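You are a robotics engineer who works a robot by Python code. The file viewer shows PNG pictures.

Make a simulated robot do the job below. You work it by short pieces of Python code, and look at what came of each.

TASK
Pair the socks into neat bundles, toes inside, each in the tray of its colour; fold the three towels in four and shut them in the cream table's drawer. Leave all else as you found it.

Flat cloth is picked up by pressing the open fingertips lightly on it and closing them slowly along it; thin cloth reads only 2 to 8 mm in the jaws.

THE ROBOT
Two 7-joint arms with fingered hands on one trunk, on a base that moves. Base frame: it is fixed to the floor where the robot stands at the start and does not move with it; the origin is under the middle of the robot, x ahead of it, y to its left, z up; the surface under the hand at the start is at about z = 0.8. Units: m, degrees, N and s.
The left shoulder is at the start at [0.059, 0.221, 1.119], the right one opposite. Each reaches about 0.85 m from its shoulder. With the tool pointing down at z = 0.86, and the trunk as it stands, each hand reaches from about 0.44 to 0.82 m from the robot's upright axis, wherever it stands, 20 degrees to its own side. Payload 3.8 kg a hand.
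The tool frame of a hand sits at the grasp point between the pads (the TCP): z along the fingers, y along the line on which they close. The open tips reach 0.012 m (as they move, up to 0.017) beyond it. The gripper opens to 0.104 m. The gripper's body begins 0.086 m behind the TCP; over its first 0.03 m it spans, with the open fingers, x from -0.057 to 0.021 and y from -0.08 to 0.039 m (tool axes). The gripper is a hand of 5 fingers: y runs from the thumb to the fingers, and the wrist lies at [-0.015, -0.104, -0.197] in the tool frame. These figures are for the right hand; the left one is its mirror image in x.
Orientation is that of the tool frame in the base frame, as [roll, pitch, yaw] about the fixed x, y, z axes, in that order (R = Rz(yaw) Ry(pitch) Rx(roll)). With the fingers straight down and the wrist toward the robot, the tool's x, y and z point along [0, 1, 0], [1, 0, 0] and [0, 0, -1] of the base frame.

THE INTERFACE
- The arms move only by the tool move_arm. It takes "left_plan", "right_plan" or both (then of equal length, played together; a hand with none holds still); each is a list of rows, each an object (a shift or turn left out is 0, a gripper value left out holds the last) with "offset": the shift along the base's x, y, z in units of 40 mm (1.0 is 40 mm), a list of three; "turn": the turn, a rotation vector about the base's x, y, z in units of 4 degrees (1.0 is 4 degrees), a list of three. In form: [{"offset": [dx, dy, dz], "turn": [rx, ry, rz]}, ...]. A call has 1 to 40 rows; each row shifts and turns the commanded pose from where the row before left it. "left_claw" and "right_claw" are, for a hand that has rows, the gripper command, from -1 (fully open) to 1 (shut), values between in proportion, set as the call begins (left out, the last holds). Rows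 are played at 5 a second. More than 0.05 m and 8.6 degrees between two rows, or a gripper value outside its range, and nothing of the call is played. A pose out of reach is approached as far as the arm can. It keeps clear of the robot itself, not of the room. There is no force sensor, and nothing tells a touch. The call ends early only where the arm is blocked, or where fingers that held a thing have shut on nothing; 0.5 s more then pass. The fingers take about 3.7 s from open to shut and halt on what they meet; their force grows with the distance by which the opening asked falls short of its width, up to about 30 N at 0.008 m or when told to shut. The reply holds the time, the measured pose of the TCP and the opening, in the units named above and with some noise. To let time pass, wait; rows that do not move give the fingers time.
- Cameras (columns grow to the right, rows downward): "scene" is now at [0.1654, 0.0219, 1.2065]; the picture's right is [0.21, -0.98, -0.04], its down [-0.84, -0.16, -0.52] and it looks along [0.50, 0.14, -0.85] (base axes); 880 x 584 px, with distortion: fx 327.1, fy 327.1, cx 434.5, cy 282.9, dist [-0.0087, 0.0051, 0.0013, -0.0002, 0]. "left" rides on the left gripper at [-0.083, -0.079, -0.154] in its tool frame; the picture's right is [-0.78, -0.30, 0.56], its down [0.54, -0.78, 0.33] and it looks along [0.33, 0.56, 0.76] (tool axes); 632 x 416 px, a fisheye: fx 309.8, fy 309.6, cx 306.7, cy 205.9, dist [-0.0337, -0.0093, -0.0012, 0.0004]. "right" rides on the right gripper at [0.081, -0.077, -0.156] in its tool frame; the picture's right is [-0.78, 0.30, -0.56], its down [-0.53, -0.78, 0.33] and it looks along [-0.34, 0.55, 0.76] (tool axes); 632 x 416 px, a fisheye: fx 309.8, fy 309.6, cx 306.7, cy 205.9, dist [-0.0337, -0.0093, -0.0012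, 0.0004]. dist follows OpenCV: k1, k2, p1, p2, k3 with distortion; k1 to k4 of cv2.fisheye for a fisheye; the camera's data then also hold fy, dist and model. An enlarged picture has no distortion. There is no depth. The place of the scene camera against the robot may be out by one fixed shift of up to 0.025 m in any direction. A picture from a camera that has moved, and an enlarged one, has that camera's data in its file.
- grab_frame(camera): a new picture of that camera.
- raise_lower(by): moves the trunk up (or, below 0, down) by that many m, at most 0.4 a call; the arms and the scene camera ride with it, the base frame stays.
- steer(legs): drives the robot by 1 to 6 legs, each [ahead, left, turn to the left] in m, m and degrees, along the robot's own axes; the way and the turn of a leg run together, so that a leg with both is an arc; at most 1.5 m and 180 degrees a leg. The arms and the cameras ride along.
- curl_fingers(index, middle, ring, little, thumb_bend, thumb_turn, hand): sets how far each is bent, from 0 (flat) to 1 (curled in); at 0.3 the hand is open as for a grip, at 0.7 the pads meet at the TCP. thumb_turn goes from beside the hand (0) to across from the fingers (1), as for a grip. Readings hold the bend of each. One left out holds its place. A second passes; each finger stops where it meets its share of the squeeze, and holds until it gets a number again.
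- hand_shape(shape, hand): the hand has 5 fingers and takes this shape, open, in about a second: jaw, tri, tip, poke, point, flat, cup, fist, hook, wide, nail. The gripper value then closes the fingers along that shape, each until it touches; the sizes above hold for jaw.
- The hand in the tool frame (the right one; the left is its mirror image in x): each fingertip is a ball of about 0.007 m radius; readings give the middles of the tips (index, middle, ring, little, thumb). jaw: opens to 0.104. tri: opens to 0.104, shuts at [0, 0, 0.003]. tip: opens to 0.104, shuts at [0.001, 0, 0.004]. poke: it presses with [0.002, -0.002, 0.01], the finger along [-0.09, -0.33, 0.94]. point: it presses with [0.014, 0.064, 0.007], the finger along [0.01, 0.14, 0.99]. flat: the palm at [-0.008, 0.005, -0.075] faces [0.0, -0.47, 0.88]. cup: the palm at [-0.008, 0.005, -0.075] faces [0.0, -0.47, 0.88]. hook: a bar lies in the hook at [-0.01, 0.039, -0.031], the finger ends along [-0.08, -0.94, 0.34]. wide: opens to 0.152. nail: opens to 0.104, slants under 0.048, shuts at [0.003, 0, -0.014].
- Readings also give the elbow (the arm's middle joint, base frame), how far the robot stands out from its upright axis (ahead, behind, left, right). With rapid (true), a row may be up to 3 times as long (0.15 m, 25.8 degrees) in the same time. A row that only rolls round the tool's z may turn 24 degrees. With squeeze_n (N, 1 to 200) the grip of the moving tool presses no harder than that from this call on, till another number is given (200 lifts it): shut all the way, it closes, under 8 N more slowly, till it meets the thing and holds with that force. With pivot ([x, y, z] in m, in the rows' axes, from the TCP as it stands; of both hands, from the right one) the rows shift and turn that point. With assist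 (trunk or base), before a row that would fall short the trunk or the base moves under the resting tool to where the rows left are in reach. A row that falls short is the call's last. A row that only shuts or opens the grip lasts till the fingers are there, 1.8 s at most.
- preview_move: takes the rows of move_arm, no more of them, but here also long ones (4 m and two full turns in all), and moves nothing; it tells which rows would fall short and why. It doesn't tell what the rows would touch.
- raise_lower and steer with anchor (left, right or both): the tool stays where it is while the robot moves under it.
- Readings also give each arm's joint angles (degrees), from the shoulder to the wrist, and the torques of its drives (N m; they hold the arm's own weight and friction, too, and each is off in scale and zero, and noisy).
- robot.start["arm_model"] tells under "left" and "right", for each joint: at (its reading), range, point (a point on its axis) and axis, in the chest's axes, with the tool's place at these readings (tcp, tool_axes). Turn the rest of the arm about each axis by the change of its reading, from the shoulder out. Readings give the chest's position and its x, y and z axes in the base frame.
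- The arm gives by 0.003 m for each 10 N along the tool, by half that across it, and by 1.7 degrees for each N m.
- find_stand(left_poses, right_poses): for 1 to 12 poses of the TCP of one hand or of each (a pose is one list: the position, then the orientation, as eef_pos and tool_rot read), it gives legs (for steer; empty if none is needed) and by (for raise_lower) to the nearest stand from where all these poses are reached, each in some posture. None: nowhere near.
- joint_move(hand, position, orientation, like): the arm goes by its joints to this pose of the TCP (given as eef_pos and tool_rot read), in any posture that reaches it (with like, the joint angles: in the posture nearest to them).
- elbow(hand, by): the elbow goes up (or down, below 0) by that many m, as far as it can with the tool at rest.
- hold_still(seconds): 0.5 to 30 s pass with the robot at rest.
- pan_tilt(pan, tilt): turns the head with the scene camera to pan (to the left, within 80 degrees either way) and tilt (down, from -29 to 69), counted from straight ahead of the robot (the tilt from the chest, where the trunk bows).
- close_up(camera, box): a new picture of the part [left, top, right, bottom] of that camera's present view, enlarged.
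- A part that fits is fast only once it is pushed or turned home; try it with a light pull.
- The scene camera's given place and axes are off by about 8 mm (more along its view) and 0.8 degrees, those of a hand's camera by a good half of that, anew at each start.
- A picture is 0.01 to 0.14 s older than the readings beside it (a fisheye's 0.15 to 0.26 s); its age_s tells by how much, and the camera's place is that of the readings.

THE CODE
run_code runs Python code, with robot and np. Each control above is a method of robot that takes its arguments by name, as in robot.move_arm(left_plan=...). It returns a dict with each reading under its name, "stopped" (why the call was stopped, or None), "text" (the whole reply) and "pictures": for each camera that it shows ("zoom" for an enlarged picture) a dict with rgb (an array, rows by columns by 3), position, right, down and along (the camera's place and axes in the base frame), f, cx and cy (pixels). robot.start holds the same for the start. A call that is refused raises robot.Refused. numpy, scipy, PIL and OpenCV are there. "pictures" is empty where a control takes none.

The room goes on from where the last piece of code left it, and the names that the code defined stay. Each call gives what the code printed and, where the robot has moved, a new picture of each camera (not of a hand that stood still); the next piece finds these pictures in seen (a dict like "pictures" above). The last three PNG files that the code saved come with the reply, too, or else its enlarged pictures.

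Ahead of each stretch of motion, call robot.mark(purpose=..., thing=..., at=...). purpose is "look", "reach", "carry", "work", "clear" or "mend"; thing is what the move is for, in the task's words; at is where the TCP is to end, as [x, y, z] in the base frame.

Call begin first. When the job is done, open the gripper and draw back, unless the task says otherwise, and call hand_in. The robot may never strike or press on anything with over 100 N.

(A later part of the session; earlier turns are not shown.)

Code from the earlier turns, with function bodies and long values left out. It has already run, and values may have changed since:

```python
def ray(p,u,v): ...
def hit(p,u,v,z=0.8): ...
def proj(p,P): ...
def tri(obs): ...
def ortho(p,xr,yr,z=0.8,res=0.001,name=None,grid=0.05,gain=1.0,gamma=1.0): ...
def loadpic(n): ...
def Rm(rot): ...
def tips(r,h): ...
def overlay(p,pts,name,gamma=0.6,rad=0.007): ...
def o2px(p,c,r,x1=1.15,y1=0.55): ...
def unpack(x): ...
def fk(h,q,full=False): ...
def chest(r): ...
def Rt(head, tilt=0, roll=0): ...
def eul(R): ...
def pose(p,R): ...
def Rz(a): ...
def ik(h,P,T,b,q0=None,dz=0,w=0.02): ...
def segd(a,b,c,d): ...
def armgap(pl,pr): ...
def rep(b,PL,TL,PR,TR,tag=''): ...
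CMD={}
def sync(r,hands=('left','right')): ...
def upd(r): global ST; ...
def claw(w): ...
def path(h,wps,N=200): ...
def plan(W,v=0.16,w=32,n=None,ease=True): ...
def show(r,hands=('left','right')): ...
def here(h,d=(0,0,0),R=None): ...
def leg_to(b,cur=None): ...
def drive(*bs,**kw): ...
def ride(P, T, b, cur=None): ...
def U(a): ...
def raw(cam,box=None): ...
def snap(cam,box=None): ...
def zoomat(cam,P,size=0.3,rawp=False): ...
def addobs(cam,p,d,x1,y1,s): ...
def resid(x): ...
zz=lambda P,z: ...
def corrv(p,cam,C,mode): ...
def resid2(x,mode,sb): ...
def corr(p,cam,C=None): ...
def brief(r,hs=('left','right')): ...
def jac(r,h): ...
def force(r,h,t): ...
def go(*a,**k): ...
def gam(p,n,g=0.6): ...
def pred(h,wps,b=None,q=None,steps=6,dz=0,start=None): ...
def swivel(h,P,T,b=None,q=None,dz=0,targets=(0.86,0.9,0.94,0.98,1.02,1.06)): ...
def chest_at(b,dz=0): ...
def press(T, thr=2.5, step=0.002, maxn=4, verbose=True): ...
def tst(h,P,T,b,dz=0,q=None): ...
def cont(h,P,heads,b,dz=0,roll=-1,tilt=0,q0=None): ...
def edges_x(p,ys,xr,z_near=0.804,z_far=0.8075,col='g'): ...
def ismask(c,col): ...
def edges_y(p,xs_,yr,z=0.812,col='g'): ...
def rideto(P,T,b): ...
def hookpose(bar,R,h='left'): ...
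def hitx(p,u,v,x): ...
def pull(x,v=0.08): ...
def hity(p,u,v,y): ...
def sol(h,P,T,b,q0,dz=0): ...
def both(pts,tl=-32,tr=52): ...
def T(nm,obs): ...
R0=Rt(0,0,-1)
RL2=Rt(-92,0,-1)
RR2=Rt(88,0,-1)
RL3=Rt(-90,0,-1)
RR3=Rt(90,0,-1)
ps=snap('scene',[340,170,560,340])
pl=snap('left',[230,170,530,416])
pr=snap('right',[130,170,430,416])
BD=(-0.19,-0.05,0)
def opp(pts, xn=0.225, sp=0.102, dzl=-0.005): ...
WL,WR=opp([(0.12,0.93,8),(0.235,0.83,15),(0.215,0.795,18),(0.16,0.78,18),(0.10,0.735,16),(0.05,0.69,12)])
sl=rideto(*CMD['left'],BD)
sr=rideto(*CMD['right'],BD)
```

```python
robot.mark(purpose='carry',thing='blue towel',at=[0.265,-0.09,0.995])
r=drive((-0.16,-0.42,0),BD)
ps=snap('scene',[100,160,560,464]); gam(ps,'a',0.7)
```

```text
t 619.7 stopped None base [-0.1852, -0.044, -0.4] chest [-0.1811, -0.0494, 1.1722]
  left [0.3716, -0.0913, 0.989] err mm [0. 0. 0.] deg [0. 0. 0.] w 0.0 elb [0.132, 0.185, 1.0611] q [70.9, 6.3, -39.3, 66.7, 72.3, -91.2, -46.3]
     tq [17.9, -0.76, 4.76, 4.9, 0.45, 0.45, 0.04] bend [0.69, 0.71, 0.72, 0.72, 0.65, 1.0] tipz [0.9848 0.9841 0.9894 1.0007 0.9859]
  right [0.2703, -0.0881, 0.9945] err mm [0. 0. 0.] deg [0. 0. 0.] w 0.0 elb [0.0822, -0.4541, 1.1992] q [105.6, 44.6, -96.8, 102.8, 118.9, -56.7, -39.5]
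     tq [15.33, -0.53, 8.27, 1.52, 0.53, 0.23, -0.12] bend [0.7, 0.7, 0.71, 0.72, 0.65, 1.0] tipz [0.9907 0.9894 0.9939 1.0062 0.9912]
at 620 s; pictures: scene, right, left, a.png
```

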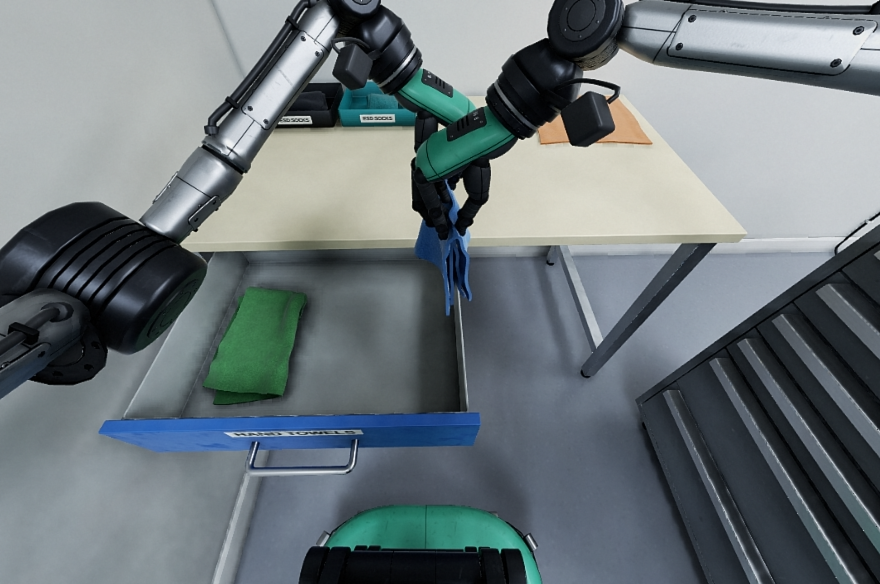

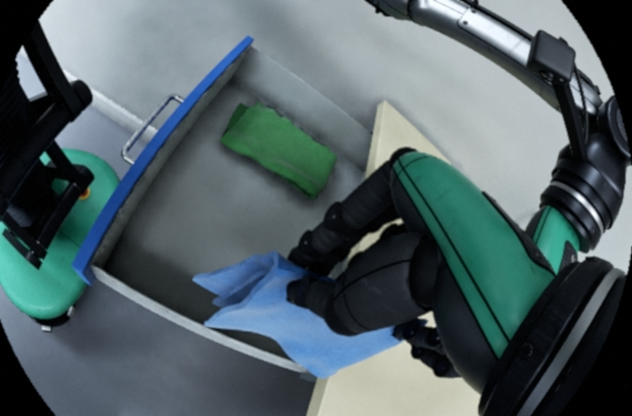

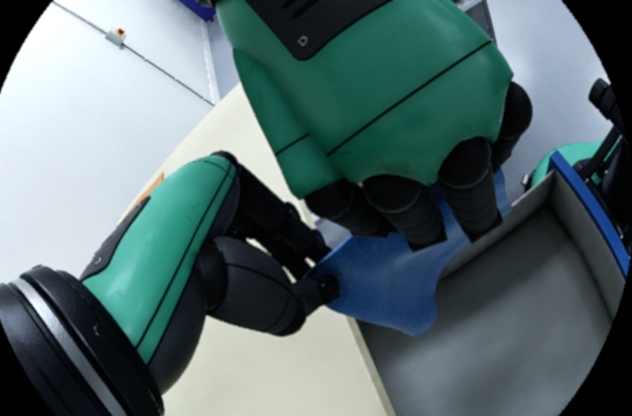

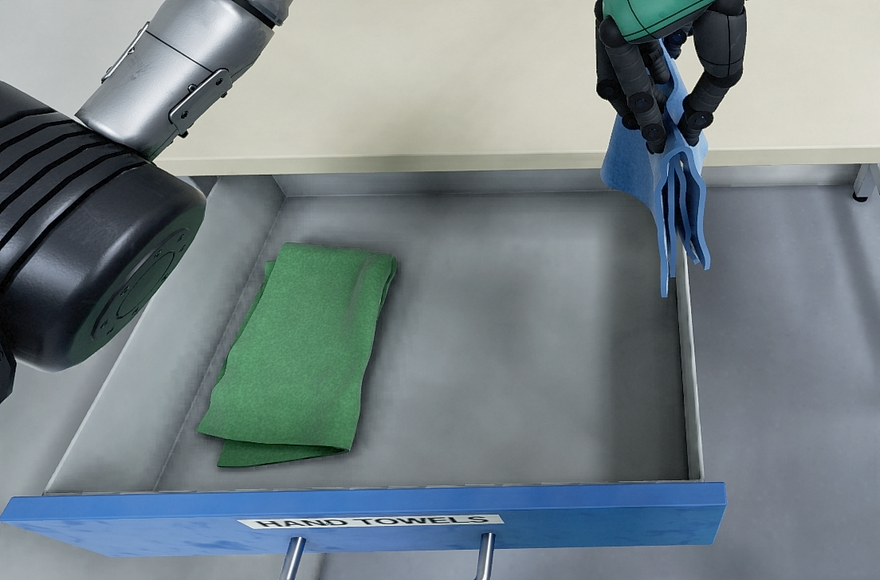

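```python
print('right wall',np.round(hit(ps,703,480,0.763),3),np.round(hit(ps,687,480,0.655),3),'green',np.round(hit(ps,351,450,0.668),3),np.round(hit(ps,396,262,0.668),3),'front',np.round(hit(ps,400,485,0.763),3),'table edge',np.round(hit(ps,450,155,0.803),3))
WL,WR=opp([(0.04,0.975,5),(0.17,0.90,12),(0.222,0.835,18)])
WL[0][0][0]+=0.02;WR[0][0][0]+=0.02
robot.mark(purpose='carry',thing='blue towel',at=[0.225,0.222,0.835])
r=go(L=WL,R=WR,v=0.15)
ps=snap('scene',[190,220,420,400]); gam(ps,'a',0.6)
pl=snap('left',[230,170,530,416]); gam(pl,'b',0.6)
pr=snap('right',[130,170,430,416]); gam(pr,'c',0.6)
```

```text
right wall [ 0.122 -0.122  0.763] [ 0.155 -0.117  0.655] green [0.181 0.207 0.668] [0.405 0.217 0.668] front [0.119 0.116 0.763] table edge [0.446 0.128 0.803]
t 623.3 stopped None base [-0.1853, -0.0435, -0.4] chest [-0.1816, -0.0468, 1.1723]
  left [0.3256, 0.2227, 0.8296] err mm [-1.4  2.7 -0.4] deg [-0.1  0.1 -0.1] w 0.0 elb [0.027, 0.3612, 1.017] q [48.8, 43.6, -37.6, 82.9, 74.1, -91.0, -67.2]
     tq [14.73, 6.13, 7.54, 4.27, 0.15, 0.6, -0.03] bend [0.7, 0.71, 0.72, 0.72, 0.65, 1.0] tipz [0.8247 0.8244 0.8301 0.8401 0.8311]
  right [0.2252, 0.225, 0.8357] err mm [0.2 3.  0.7] deg [-0.2 -0.2  0.1] w 0.0 elb [0.1331, -0.237, 1.076] q [79.4, -0.7, -99.8, 72.0, 106.2, -24.0, -36.6]
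     tq [14.73, -3.48, 7.19, 4.84, 0.48, 0.12, -0.02] bend [0.68, 0.68, 0.71, 0.71, 0.66, 1.0] tipz [0.8319 0.8314 0.8353 0.8473 0.8276]
at 624 s; pictures: scene, right, left, a.png, b.png, c.png
```

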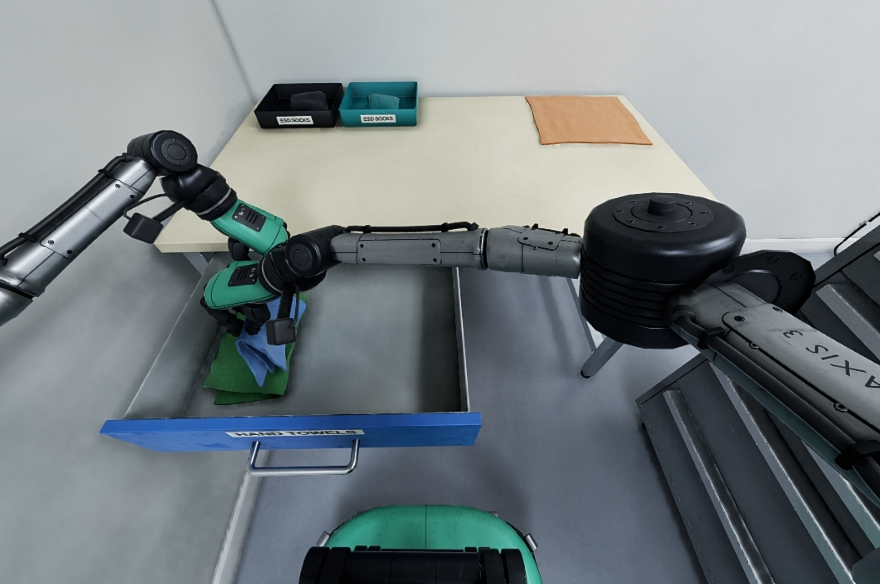

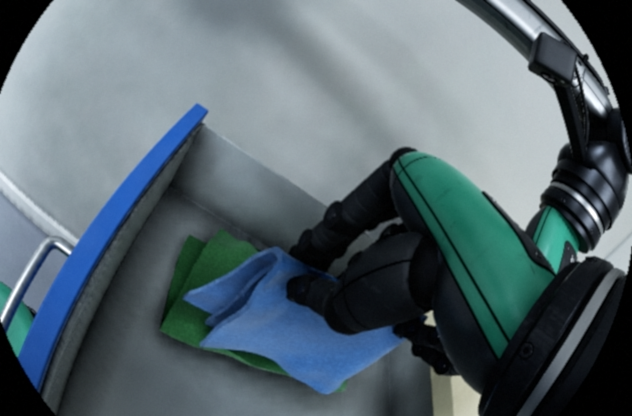

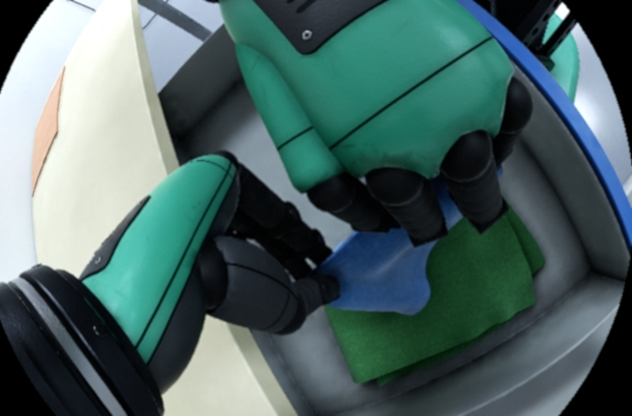

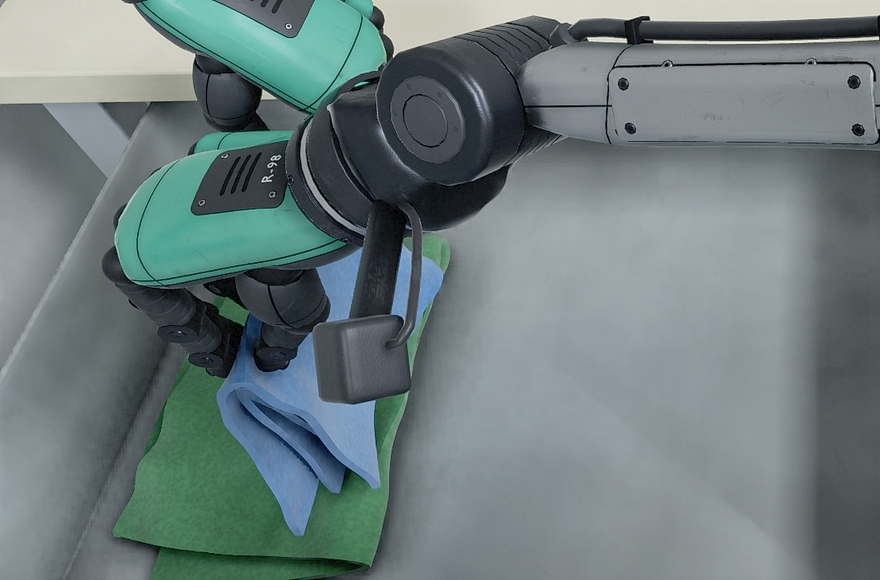

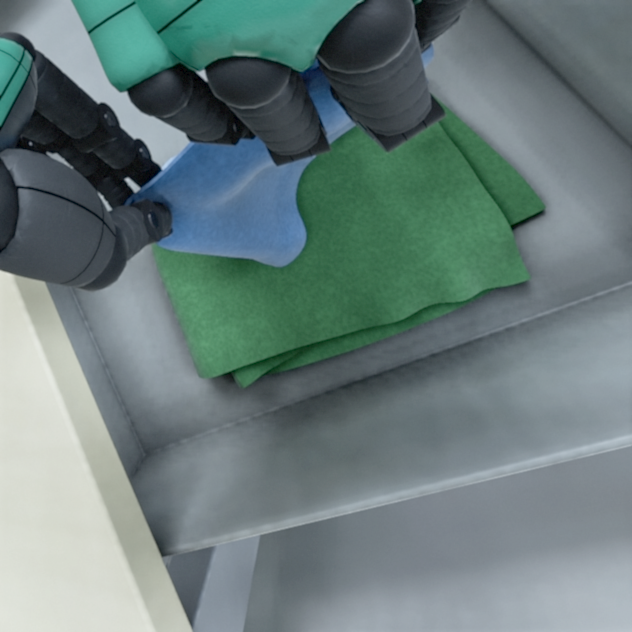

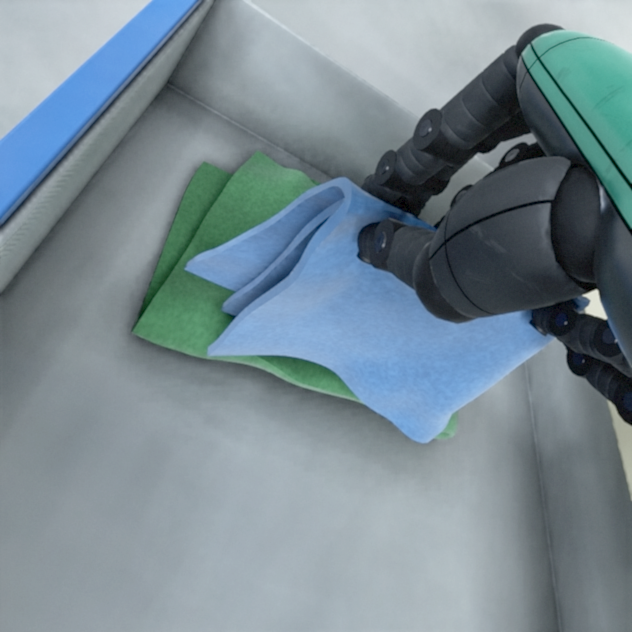

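```python
T('left outer corner',[(ps,297,534),(pr,186,267)])
T('right inner corner',[(ps,337,492),(pr,226,310)])
T('right outer corner',[(ps,377,487),(pr,209,354)])
T('right spine end',[(ps,443,275),(pr,425,442)])
print('left spine end',[np.round(hit(pl,283,266,z),3) for z in (0.69,0.70,0.71)])
print('green spine corner',T('gs',[(ps,373,568),(pr,134,333)]))
```

```text
left outer corner [0.187 0.24  0.699] [0.2 0.2]
right inner corner [0.23  0.247 0.658] [0.1 0.1]
right outer corner [0.222 0.21  0.683] [0.7 0.7]
right spine end [0.352 0.195 0.715] [1.9 1.9]
left spine end [array([0.317, 0.3  , 0.69 ]), array([0.314, 0.298, 0.7  ]), array([0.312, 0.296, 0.71 ])]
gs [0.187 0.218 0.645] [1.1 1.1]
green spine corner [0.1872 0.2184 0.6451]
at 624 s; pictures: none, as the robot has not moved
```

```python
WL,WR=opp([(0.208,0.803,18),(0.165,0.787,18),(0.11,0.75,17),(0.056,0.694,14)])
robot.mark(purpose='work',thing='blue towel',at=[0.225,0.056,0.694])
r=go(L=WL,R=WR,v=0.08)
ps=snap('scene',[240,250,460,420]); gam(ps,'a',0.6)
pl=snap('left',[230,150,600,416]); gam(pl,'b',0.6)
pr=snap('right',[130,80,430,380]); gam(pr,'c',0.6)
```

```text
t 628.1 stopped None base [-0.1853, -0.0436, -0.4] chest [-0.1814, -0.0466, 1.1718]
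  left [0.3253, 0.0566, 0.6889] err mm [-1.7  2.6 -0.1] deg [ 0.3 -0.  -0.2] w 0.0 elb [0.0497, 0.2579, 0.9602] q [45.3, 21.1, -47.7, 66.5, 62.2, -73.2, -64.6]
     tq [15.66, 2.46, 5.71, 5.8, -0.11, 0.91, -0.11] bend [0.7, 0.71, 0.72, 0.72, 0.65, 1.0] tipz [0.6846 0.6838 0.6895 0.6998 0.6895]
  right [0.2257, 0.0599, 0.6955] err mm [0.7 3.9 1.5] deg [ 0.1 -0.3 -0.1] w 0.0 elb [0.0861, -0.3461, 1.002] q [61.8, 20.9, -95.5, 77.1, 110.5, -26.5, -64.4]
     tq [13.11, -2.4, 4.47, 5.89, 0.4, -0.63, 0.1] bend [0.68, 0.69, 0.71, 0.72, 0.66, 1.0] tipz [0.6913 0.6908 0.6953 0.7074 0.6882]
at 628 s; pictures: scene, right, left, a.png, b.png, c.png
```

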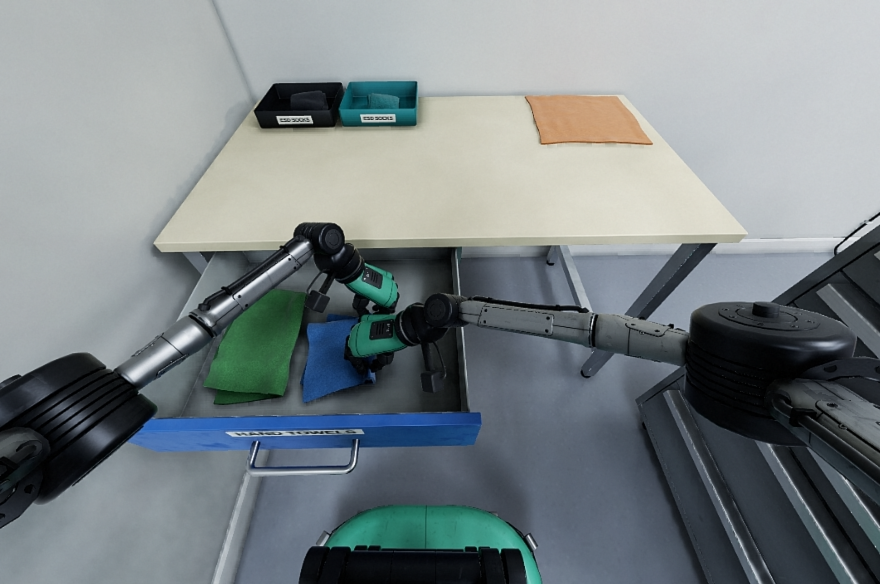

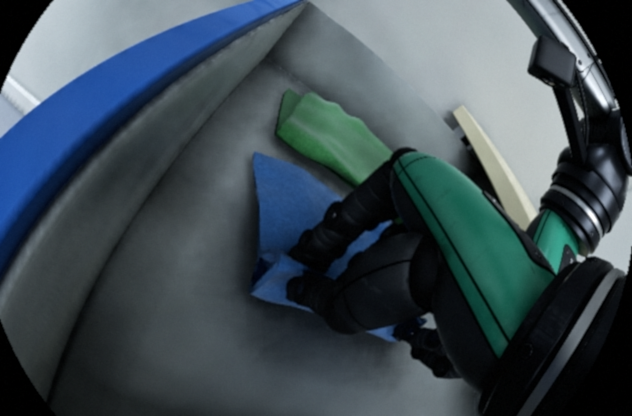

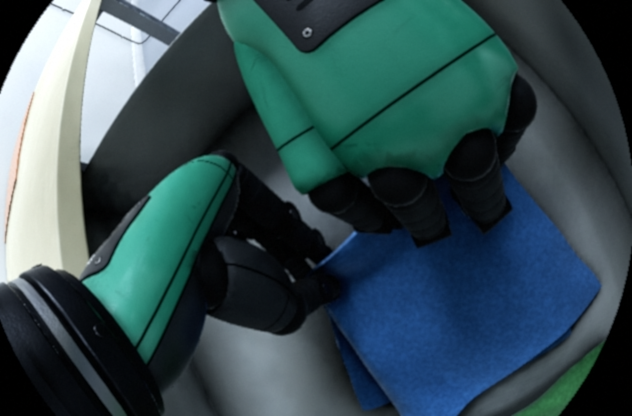

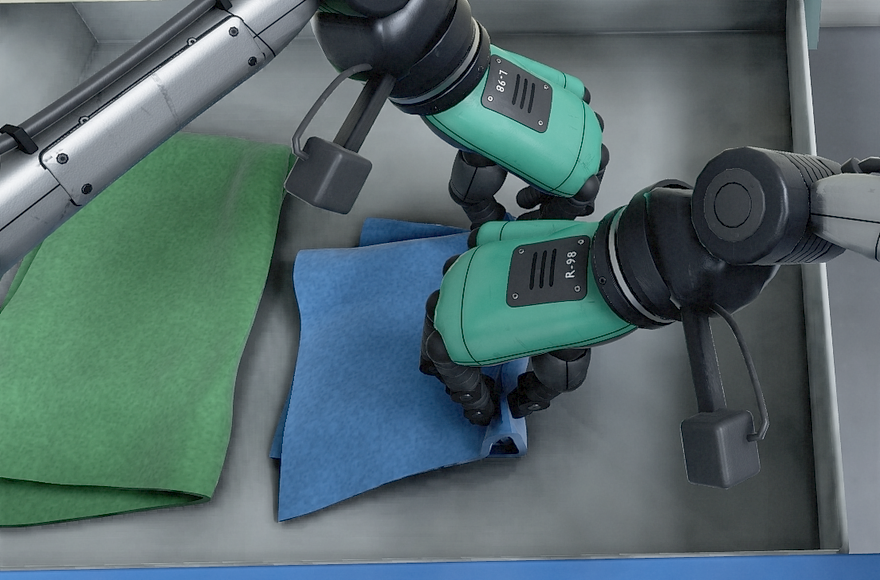

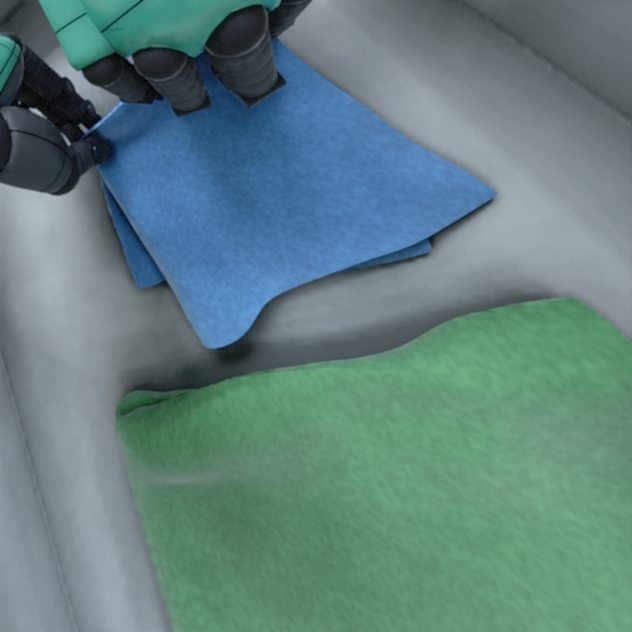

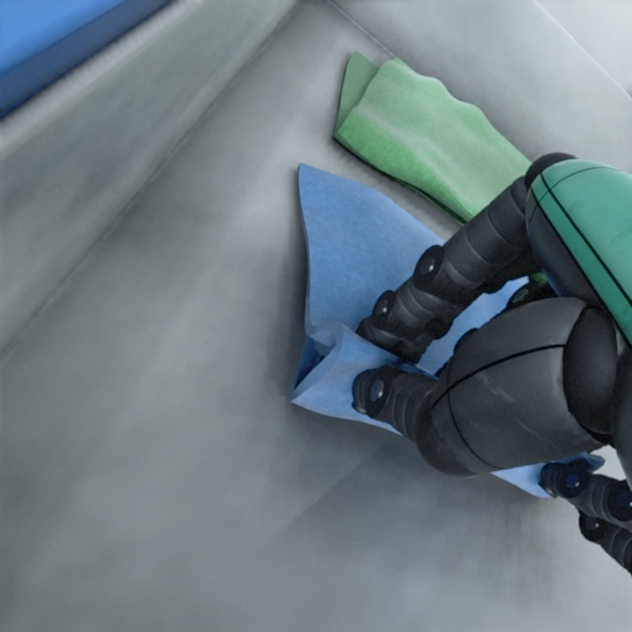

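```python
robot.mark(purpose='clear',thing='blue towel',at=[0.225,0.0,0.80])
WL,WR=opp([(0.042,0.695,12)])
r=go(L=WL,R=WR,lw=0.035,rw=0.035,n=6,quiet=True)
r=go(L=[([0.328,0.042,0.73],Rt(-90,0,9)),([0.33,0.075,0.80],Rt(-80,0,4))],R=[([0.225,0.038,0.735],Rt(90,0,-11)),([0.225,-0.03,0.81],Rt(80,0,-6))],v=0.12)
ps=snap('scene',[240,250,460,420]); gam(ps,'a',0.6)
pl=snap('left',[230,150,600,416]); gam(pl,'b',0.6)
pr=snap('right',[130,80,430,380]); gam(pr,'c',0.6)
```

```text
t 632.0 stopped None base [-0.1853, -0.0435, -0.4] chest [-0.1814, -0.0466, 1.172]
  left [0.3296, 0.0776, 0.8003] err mm [-0.4  2.6  0.3] deg [ 0.2 -0.1 -0.4] w 0.0369 elb [0.034, 0.311, 0.9753] q [43.7, 31.8, -38.3, 85.2, 70.7, -77.9, -51.7]
     tq [14.0, 1.98, 5.46, 5.32, 0.77, 0.32, 0.08] bend [0.57, 0.56, 0.56, 0.57, 0.56, 1.0] tipz [0.7945 0.7944 0.7986 0.8102 0.7989]
  right [0.2247, -0.0271, 0.8108] err mm [-0.3  2.9  0.8] deg [-0.1  0.   0.1] w 0.0369 elb [0.1011, -0.4278, 1.1341] q [91.8, 37.9, -113.2, 107.4, 89.8, -24.2, -16.8]
     tq [14.62, -0.5, 7.65, 2.59, -0.01, 0.61, -0.16] bend [0.56, 0.56, 0.57, 0.56, 0.55, 1.0] tipz [0.8088 0.8103 0.8131 0.8251 0.805 ]
at 632 s; pictures: scene, right, left, a.png, b.png, c.png
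```

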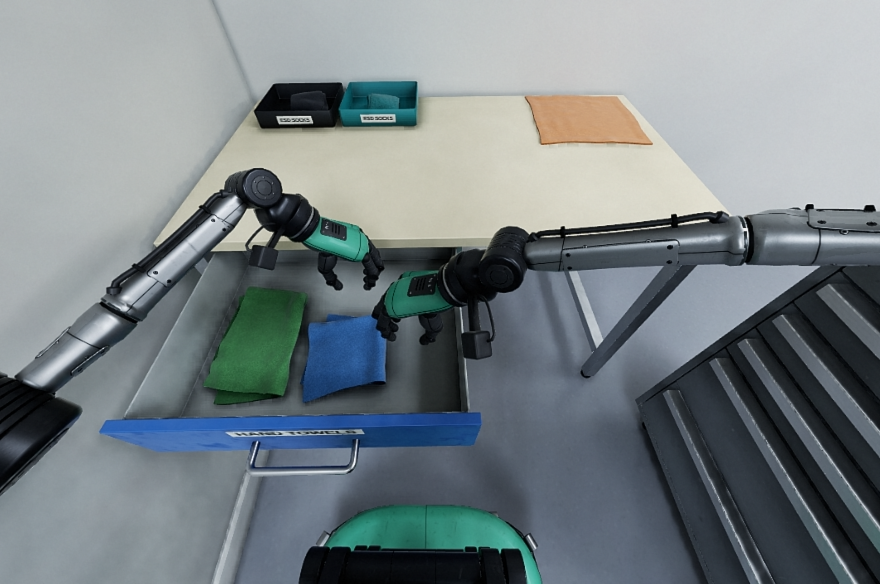

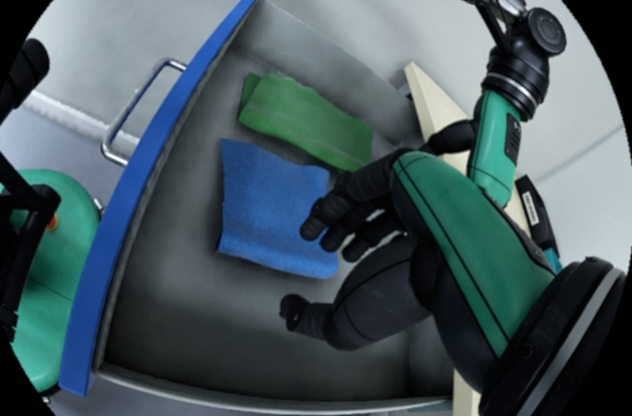

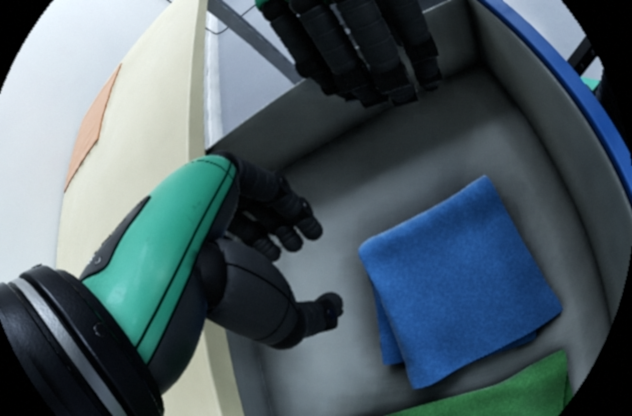

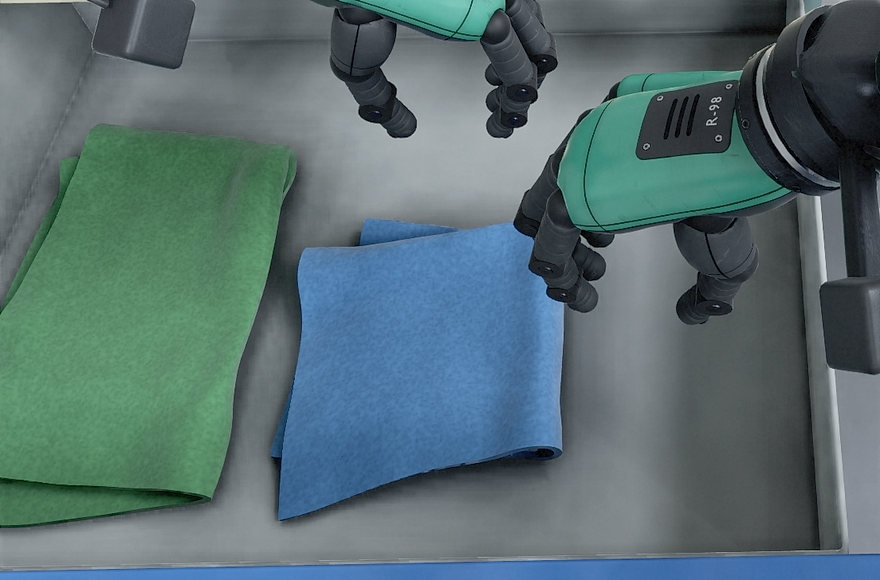

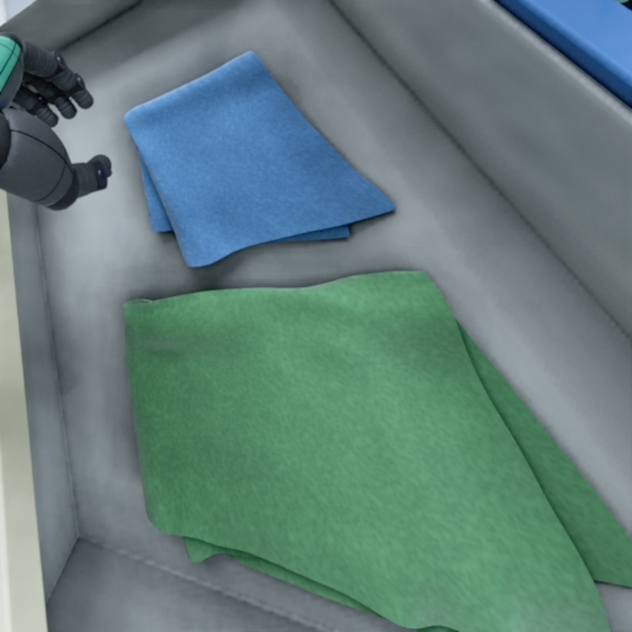

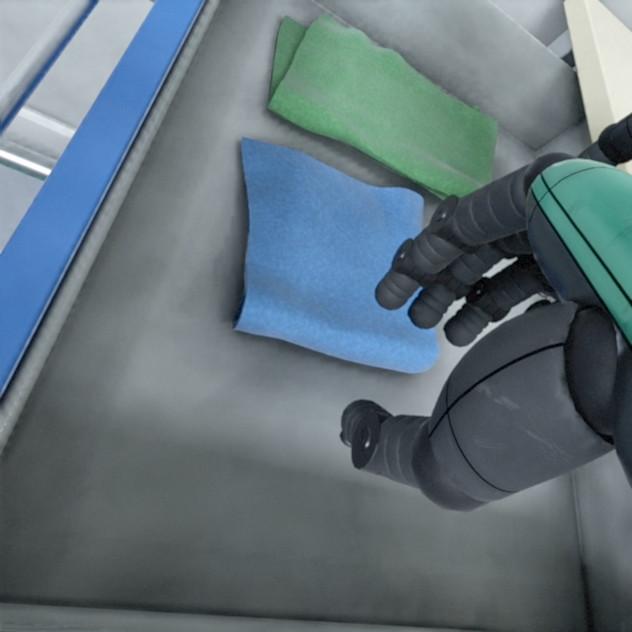

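```python
T('top corner',[(ps,279,519),(pl,396,209),(pr,242,139)])
T('low corner',[(ps,271,457),(pl,350,237)])
T('top spine',[(ps,300,250),(pl,193,267)])
T('low spine',[(ps,366,220),(pl,155,231)])
T('fold near',[(ps,562,452),(pl,252,52),(pr,234,327)])
T('fold far',[(pl,126,116),(pr,432,368)])
_=ortho(ps,(0.14,0.46),(-0.14,0.28),z=0.670,res=0.0005,name='a.png',gamma=0.6)
_=ortho(pl,(0.14,0.46),(-0.14,0.28),z=0.670,res=0.0005,name='b.png',gamma=0.6)
```

```text
top corner [0.17  0.17  0.665] [1.2 1.8 2.9]
low corner [0.203 0.183 0.667] [0.4 0.4]
top spine [0.315 0.184 0.699] [1.4 1.4]
low spine [0.346 0.157 0.682] [2.7 2.7]
fold near [0.201 0.022 0.677] [1.2 3.1 2.8]
fold far [0.343 0.039 0.685] [4.8 4.8]
at 632 s; pictures: a.png, b.png
```

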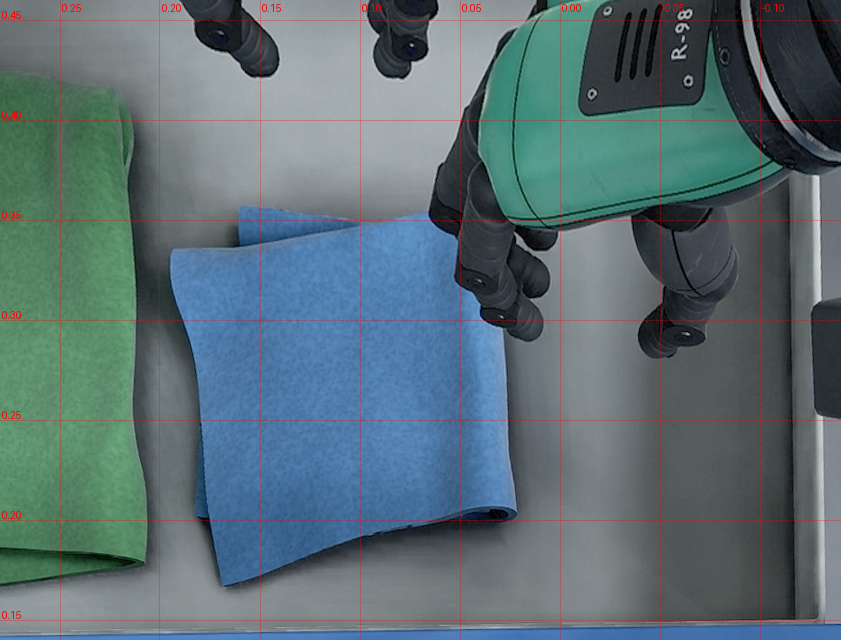

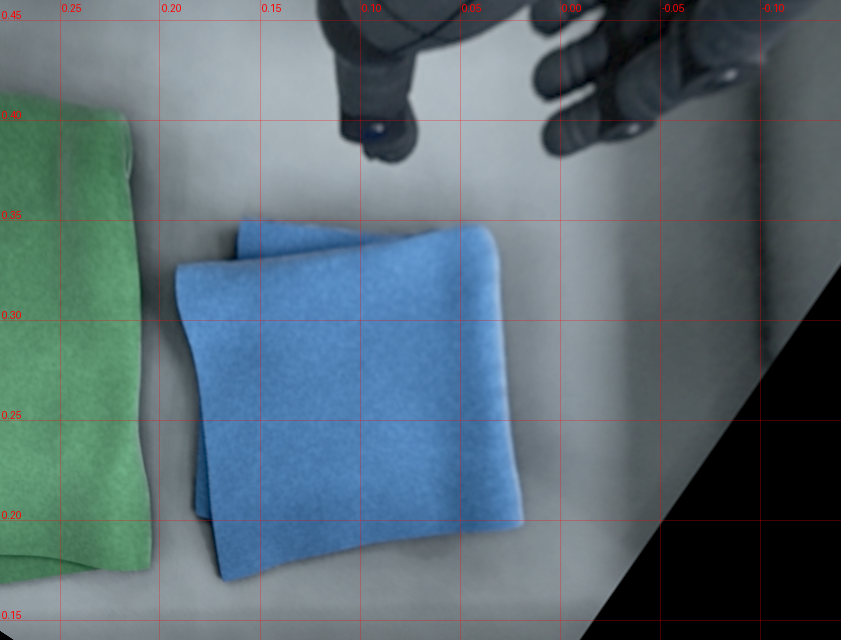

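```python
RN=Rt(92,0,9)
WR=[([0.25,-0.028,0.75],RN),([0.252,-0.026,0.675],RN),([0.252,0.0,0.673],RN),([0.252,0.022,0.673],RN)]
WL=[([0.33,0.11,0.86],Rt(-60,0,0)),([0.325,0.12,0.91],Rt(-40,0,-1)),([0.32,0.12,0.925],Rt(-28,0,-1)),([0.315,0.12,0.93],Rt(-18,0,-1))]
pred('left',WL);pred('right',WR)
r=go(L=WL,R=WR,v=0.08,dry=True)
```

```text
left [0.33 0.11 0.86] err 0.0 q [ 38.  40. -29. 100.  68. -74. -30.] elbow [0.003 0.35  0.981] minz 0.975
left [0.325 0.12  0.91 ] err 0.0 q [ 36.  43. -25. 112.  57. -76.  -3.] elbow [-0.008  0.364  0.987] minz 0.982
left [0.32  0.12  0.925] err 0.0 q [ 35.  43. -25. 117.  48. -80.  12.] elbow [-0.009  0.363  0.985] minz 0.985
left [0.315 0.12  0.93 ] err 0.0 q [ 35.  42. -25. 121.  41. -84.  23.] elbow [-0.009  0.358  0.981] minz 0.981
right [ 0.25  -0.028  0.75 ] err 0.0 q [  87.   23. -113.   87.   99.  -39.  -36.] elbow [ 0.13  -0.359  1.111] minz 1.111
right [ 0.252 -0.026  0.675] err 0.0 q [  78.   18. -113.   75.  100.  -35.  -44.] elbow [ 0.123 -0.333  1.064] minz 1.064
right [0.252 0.    0.673] err 0.0 q [  77.   13. -113.   72.  100.  -35.  -42.] elbow [ 0.126 -0.311  1.059] minz 1.059
right [0.252 0.022 0.673] err 0.0 q [  77.   10. -113.   68.  100.  -36.  -41.] elbow [ 0.127 -0.292  1.056] minz 1.056
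15 rows; every row is in reach
left fingertips at the last pose, as now bent (base frame): [[0.336, 0.109, 0.927], [0.342, 0.125, 0.927], [0.347, 0.14, 0.931], [0.353, 0.155, 0.943], [0.29, 0.13, 0.927]]
right fingertips at the last pose, as now bent (base frame): [[0.245, 0.048, 0.665], [0.262, 0.049, 0.666], [0.278, 0.05, 0.669], [0.293, 0.054, 0.681], [0.253, -0.002, 0.674]]
at 632 s; pictures: scene
```

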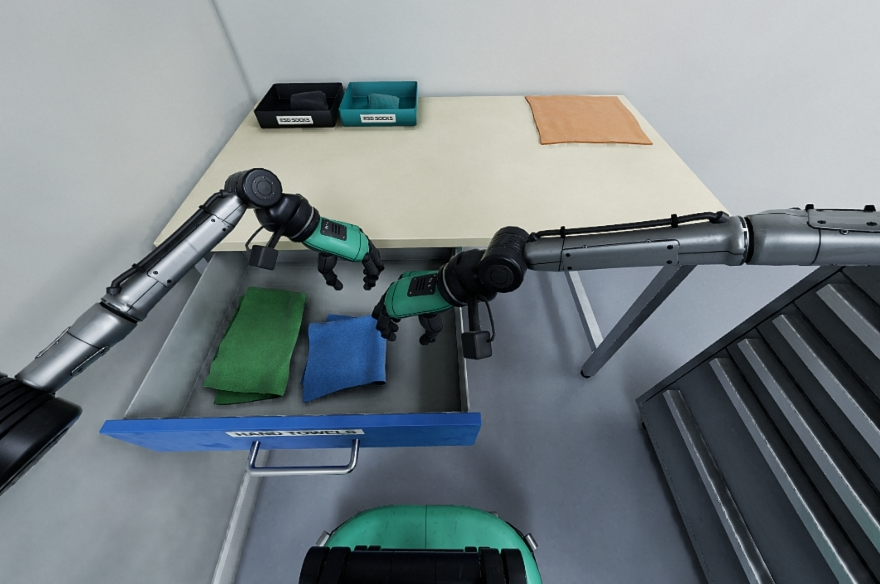

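```python
WR=[([0.25,-0.032,0.75],RN),([0.252,-0.033,0.68],RN),([0.252,-0.01,0.675],RN),([0.252,0.02,0.675],RN)]
robot.mark(purpose='carry',thing='blue towel',at=[0.252,0.02,0.675])
r=go(L=WL,R=WR,v=0.07)
ps=snap('scene',[240,250,460,420]); gam(ps,'a',0.6)
pl=snap('left',[300,150,632,416]); gam(pl,'b',0.6)
```

```text
t 635.8 stopped None base [-0.1853, -0.0436, -0.4] chest [-0.1813, -0.0467, 1.1715]
  left [0.3144, 0.1221, 0.93] err mm [-0.6  2.1  0. ] deg [ 0.  -0.2  0.1] w 0.0369 elb [-0.0109, 0.3618, 0.983] q [35.0, 42.7, -25.5, 120.9, 41.0, -83.9, 23.9]
     tq [11.2, 4.87, 5.6, 4.26, -0.07, 0.6, 0.05] bend [0.57, 0.56, 0.56, 0.57, 0.56, 1.0] tipz [0.9265 0.9265 0.9307 0.9424 0.9261]
  right [0.2513, 0.0223, 0.6754] err mm [-0.7  2.3  0.4] deg [-0.   0.1 -0.1] w 0.0366 elb [0.128, -0.2941, 1.057] q [77.0, 10.0, -112.3, 69.3, 99.3, -36.0, -40.1]
     tq [17.06, -1.31, 6.5, 2.91, 0.05, 0.43, -0.14] bend [0.56, 0.56, 0.57, 0.56, 0.55, 1.0] tipz [0.6669 0.6684 0.6713 0.6824 0.6764]
at 636 s; pictures: scene, right, left, a.png, b.png
```

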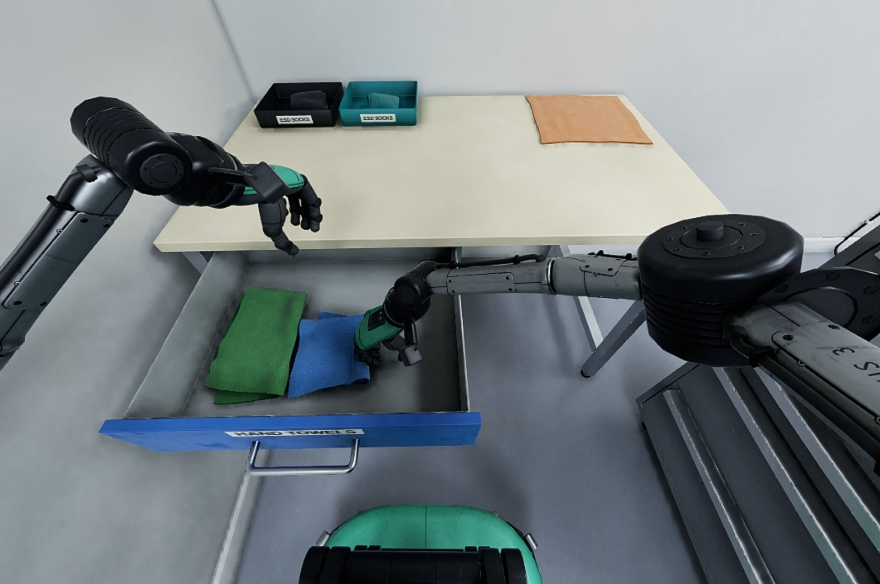

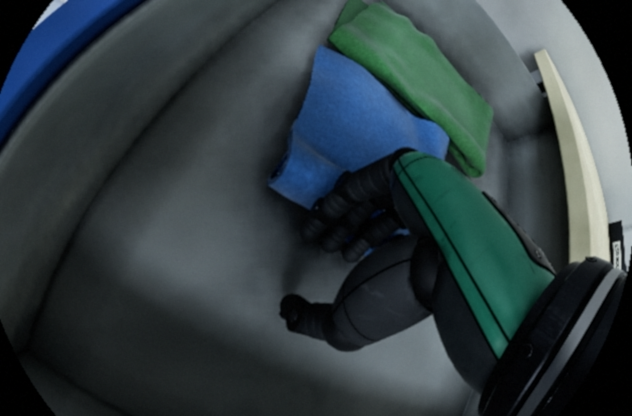

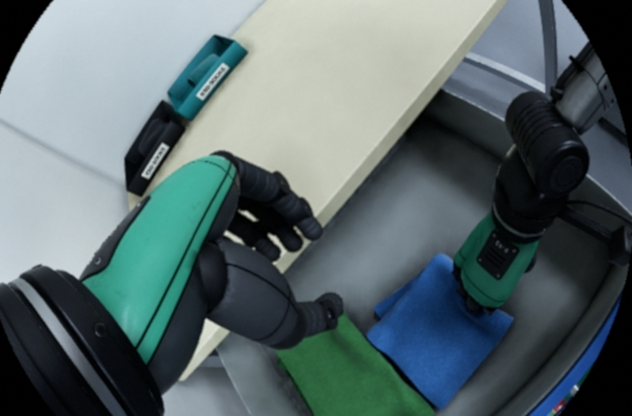

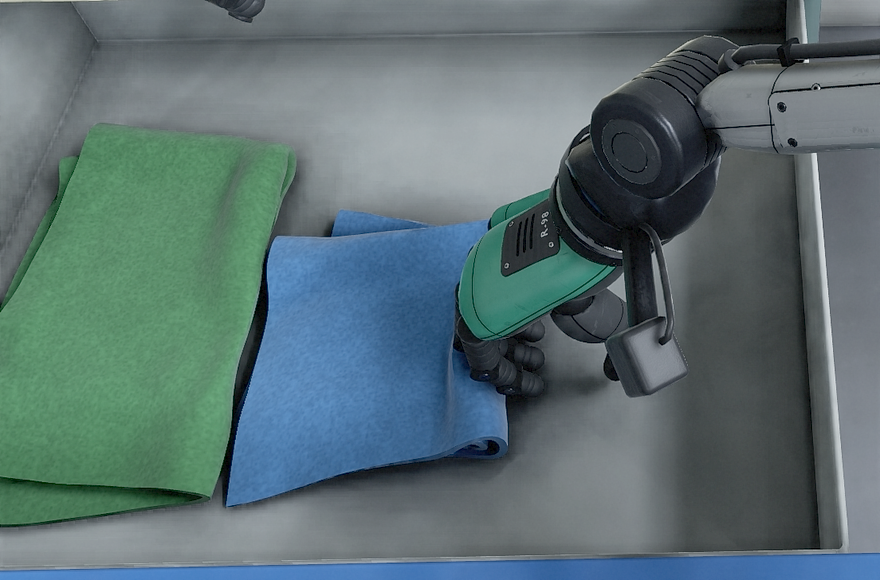

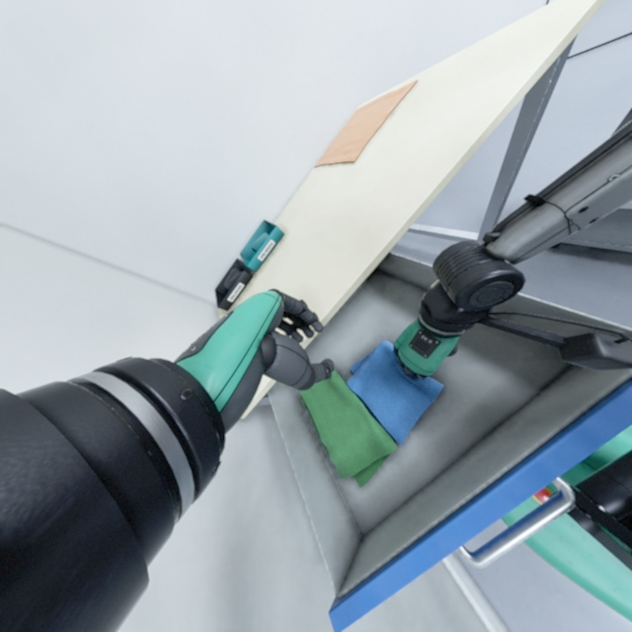

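```python
robot.mark(purpose='clear',thing='blue towel',at=[0.335,-0.26,0.93])
WR=[([0.252,0.005,0.69],RN),([0.262,-0.02,0.79],Rt(80,0,6)),([0.30,-0.14,0.88],Rt(40,0,1)),([0.335,-0.262,0.93],R0)]
WL=[([0.316,0.118,0.93],Rt(-17,0,-1)),([0.32,0.11,0.93],Rt(-14,0,-1)),([0.33,0.06,0.93],Rt(-7,0,-1)),([0.335,-0.026,0.93],R0)]
r=go(L=WL,R=WR,lw=0.045,rw=0.045,v=0.2,w=42,quiet=True)
pg=snap('scene',[190,270,470,420]); gam(pg,'b',0.6)
if not r['stopped']:
    robot.mark(purpose='reach',thing='orange towel',at=[0.69,-0.638,0.93])
    r=drive((-0.15,-0.42,0),(0.17,-0.42,0))
    _=ortho(snap('scene'),(0.62,1.16),(-0.75,-0.28),z=0.808,res=0.0008,name='a.png',gamma=0.8)
    _=ortho(snap('right'),(0.62,1.16),(-0.75,-0.28),z=0.808,res=0.0008,name='c.png',gamma=0.8)
```

```text
t 644.7 stopped None base [0.1699, -0.426, -0.1] chest [0.1724, -0.4264, 1.1723]
  left [0.6886, -0.4012, 0.9307] err mm [0. 0. 0.] deg [0. 0. 0.] w 0.045 elb [0.4219, -0.1439, 0.971] q [49.3, 16.3, -46.1, 108.3, 14.6, -99.2, 48.9]
     tq [12.73, -0.92, 4.65, 5.29, -0.51, 0.46, 0.14] bend [0.53, 0.53, 0.53, 0.53, 0.53, 1.0] tipz [0.9263 0.9275 0.9314 0.9433 0.9274]
  right [0.6902, -0.6367, 0.9306] err mm [0. 0. 0.] deg [0. 0. 0.] w 0.0437 elb [0.371, -0.8929, 1.201] q [113.1, 61.9, -115.6, 117.7, 55.8, -57.5, 67.9]
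     tq [13.5, -1.5, 7.72, 1.17, -0.88, 0.18, -0.1] bend [0.52, 0.53, 0.53, 0.53, 0.55, 1.0] tipz [0.9266 0.927  0.9309 0.9423 0.9277]
at 645 s; pictures: scene, right, left, b.png, a.png, c.png
```

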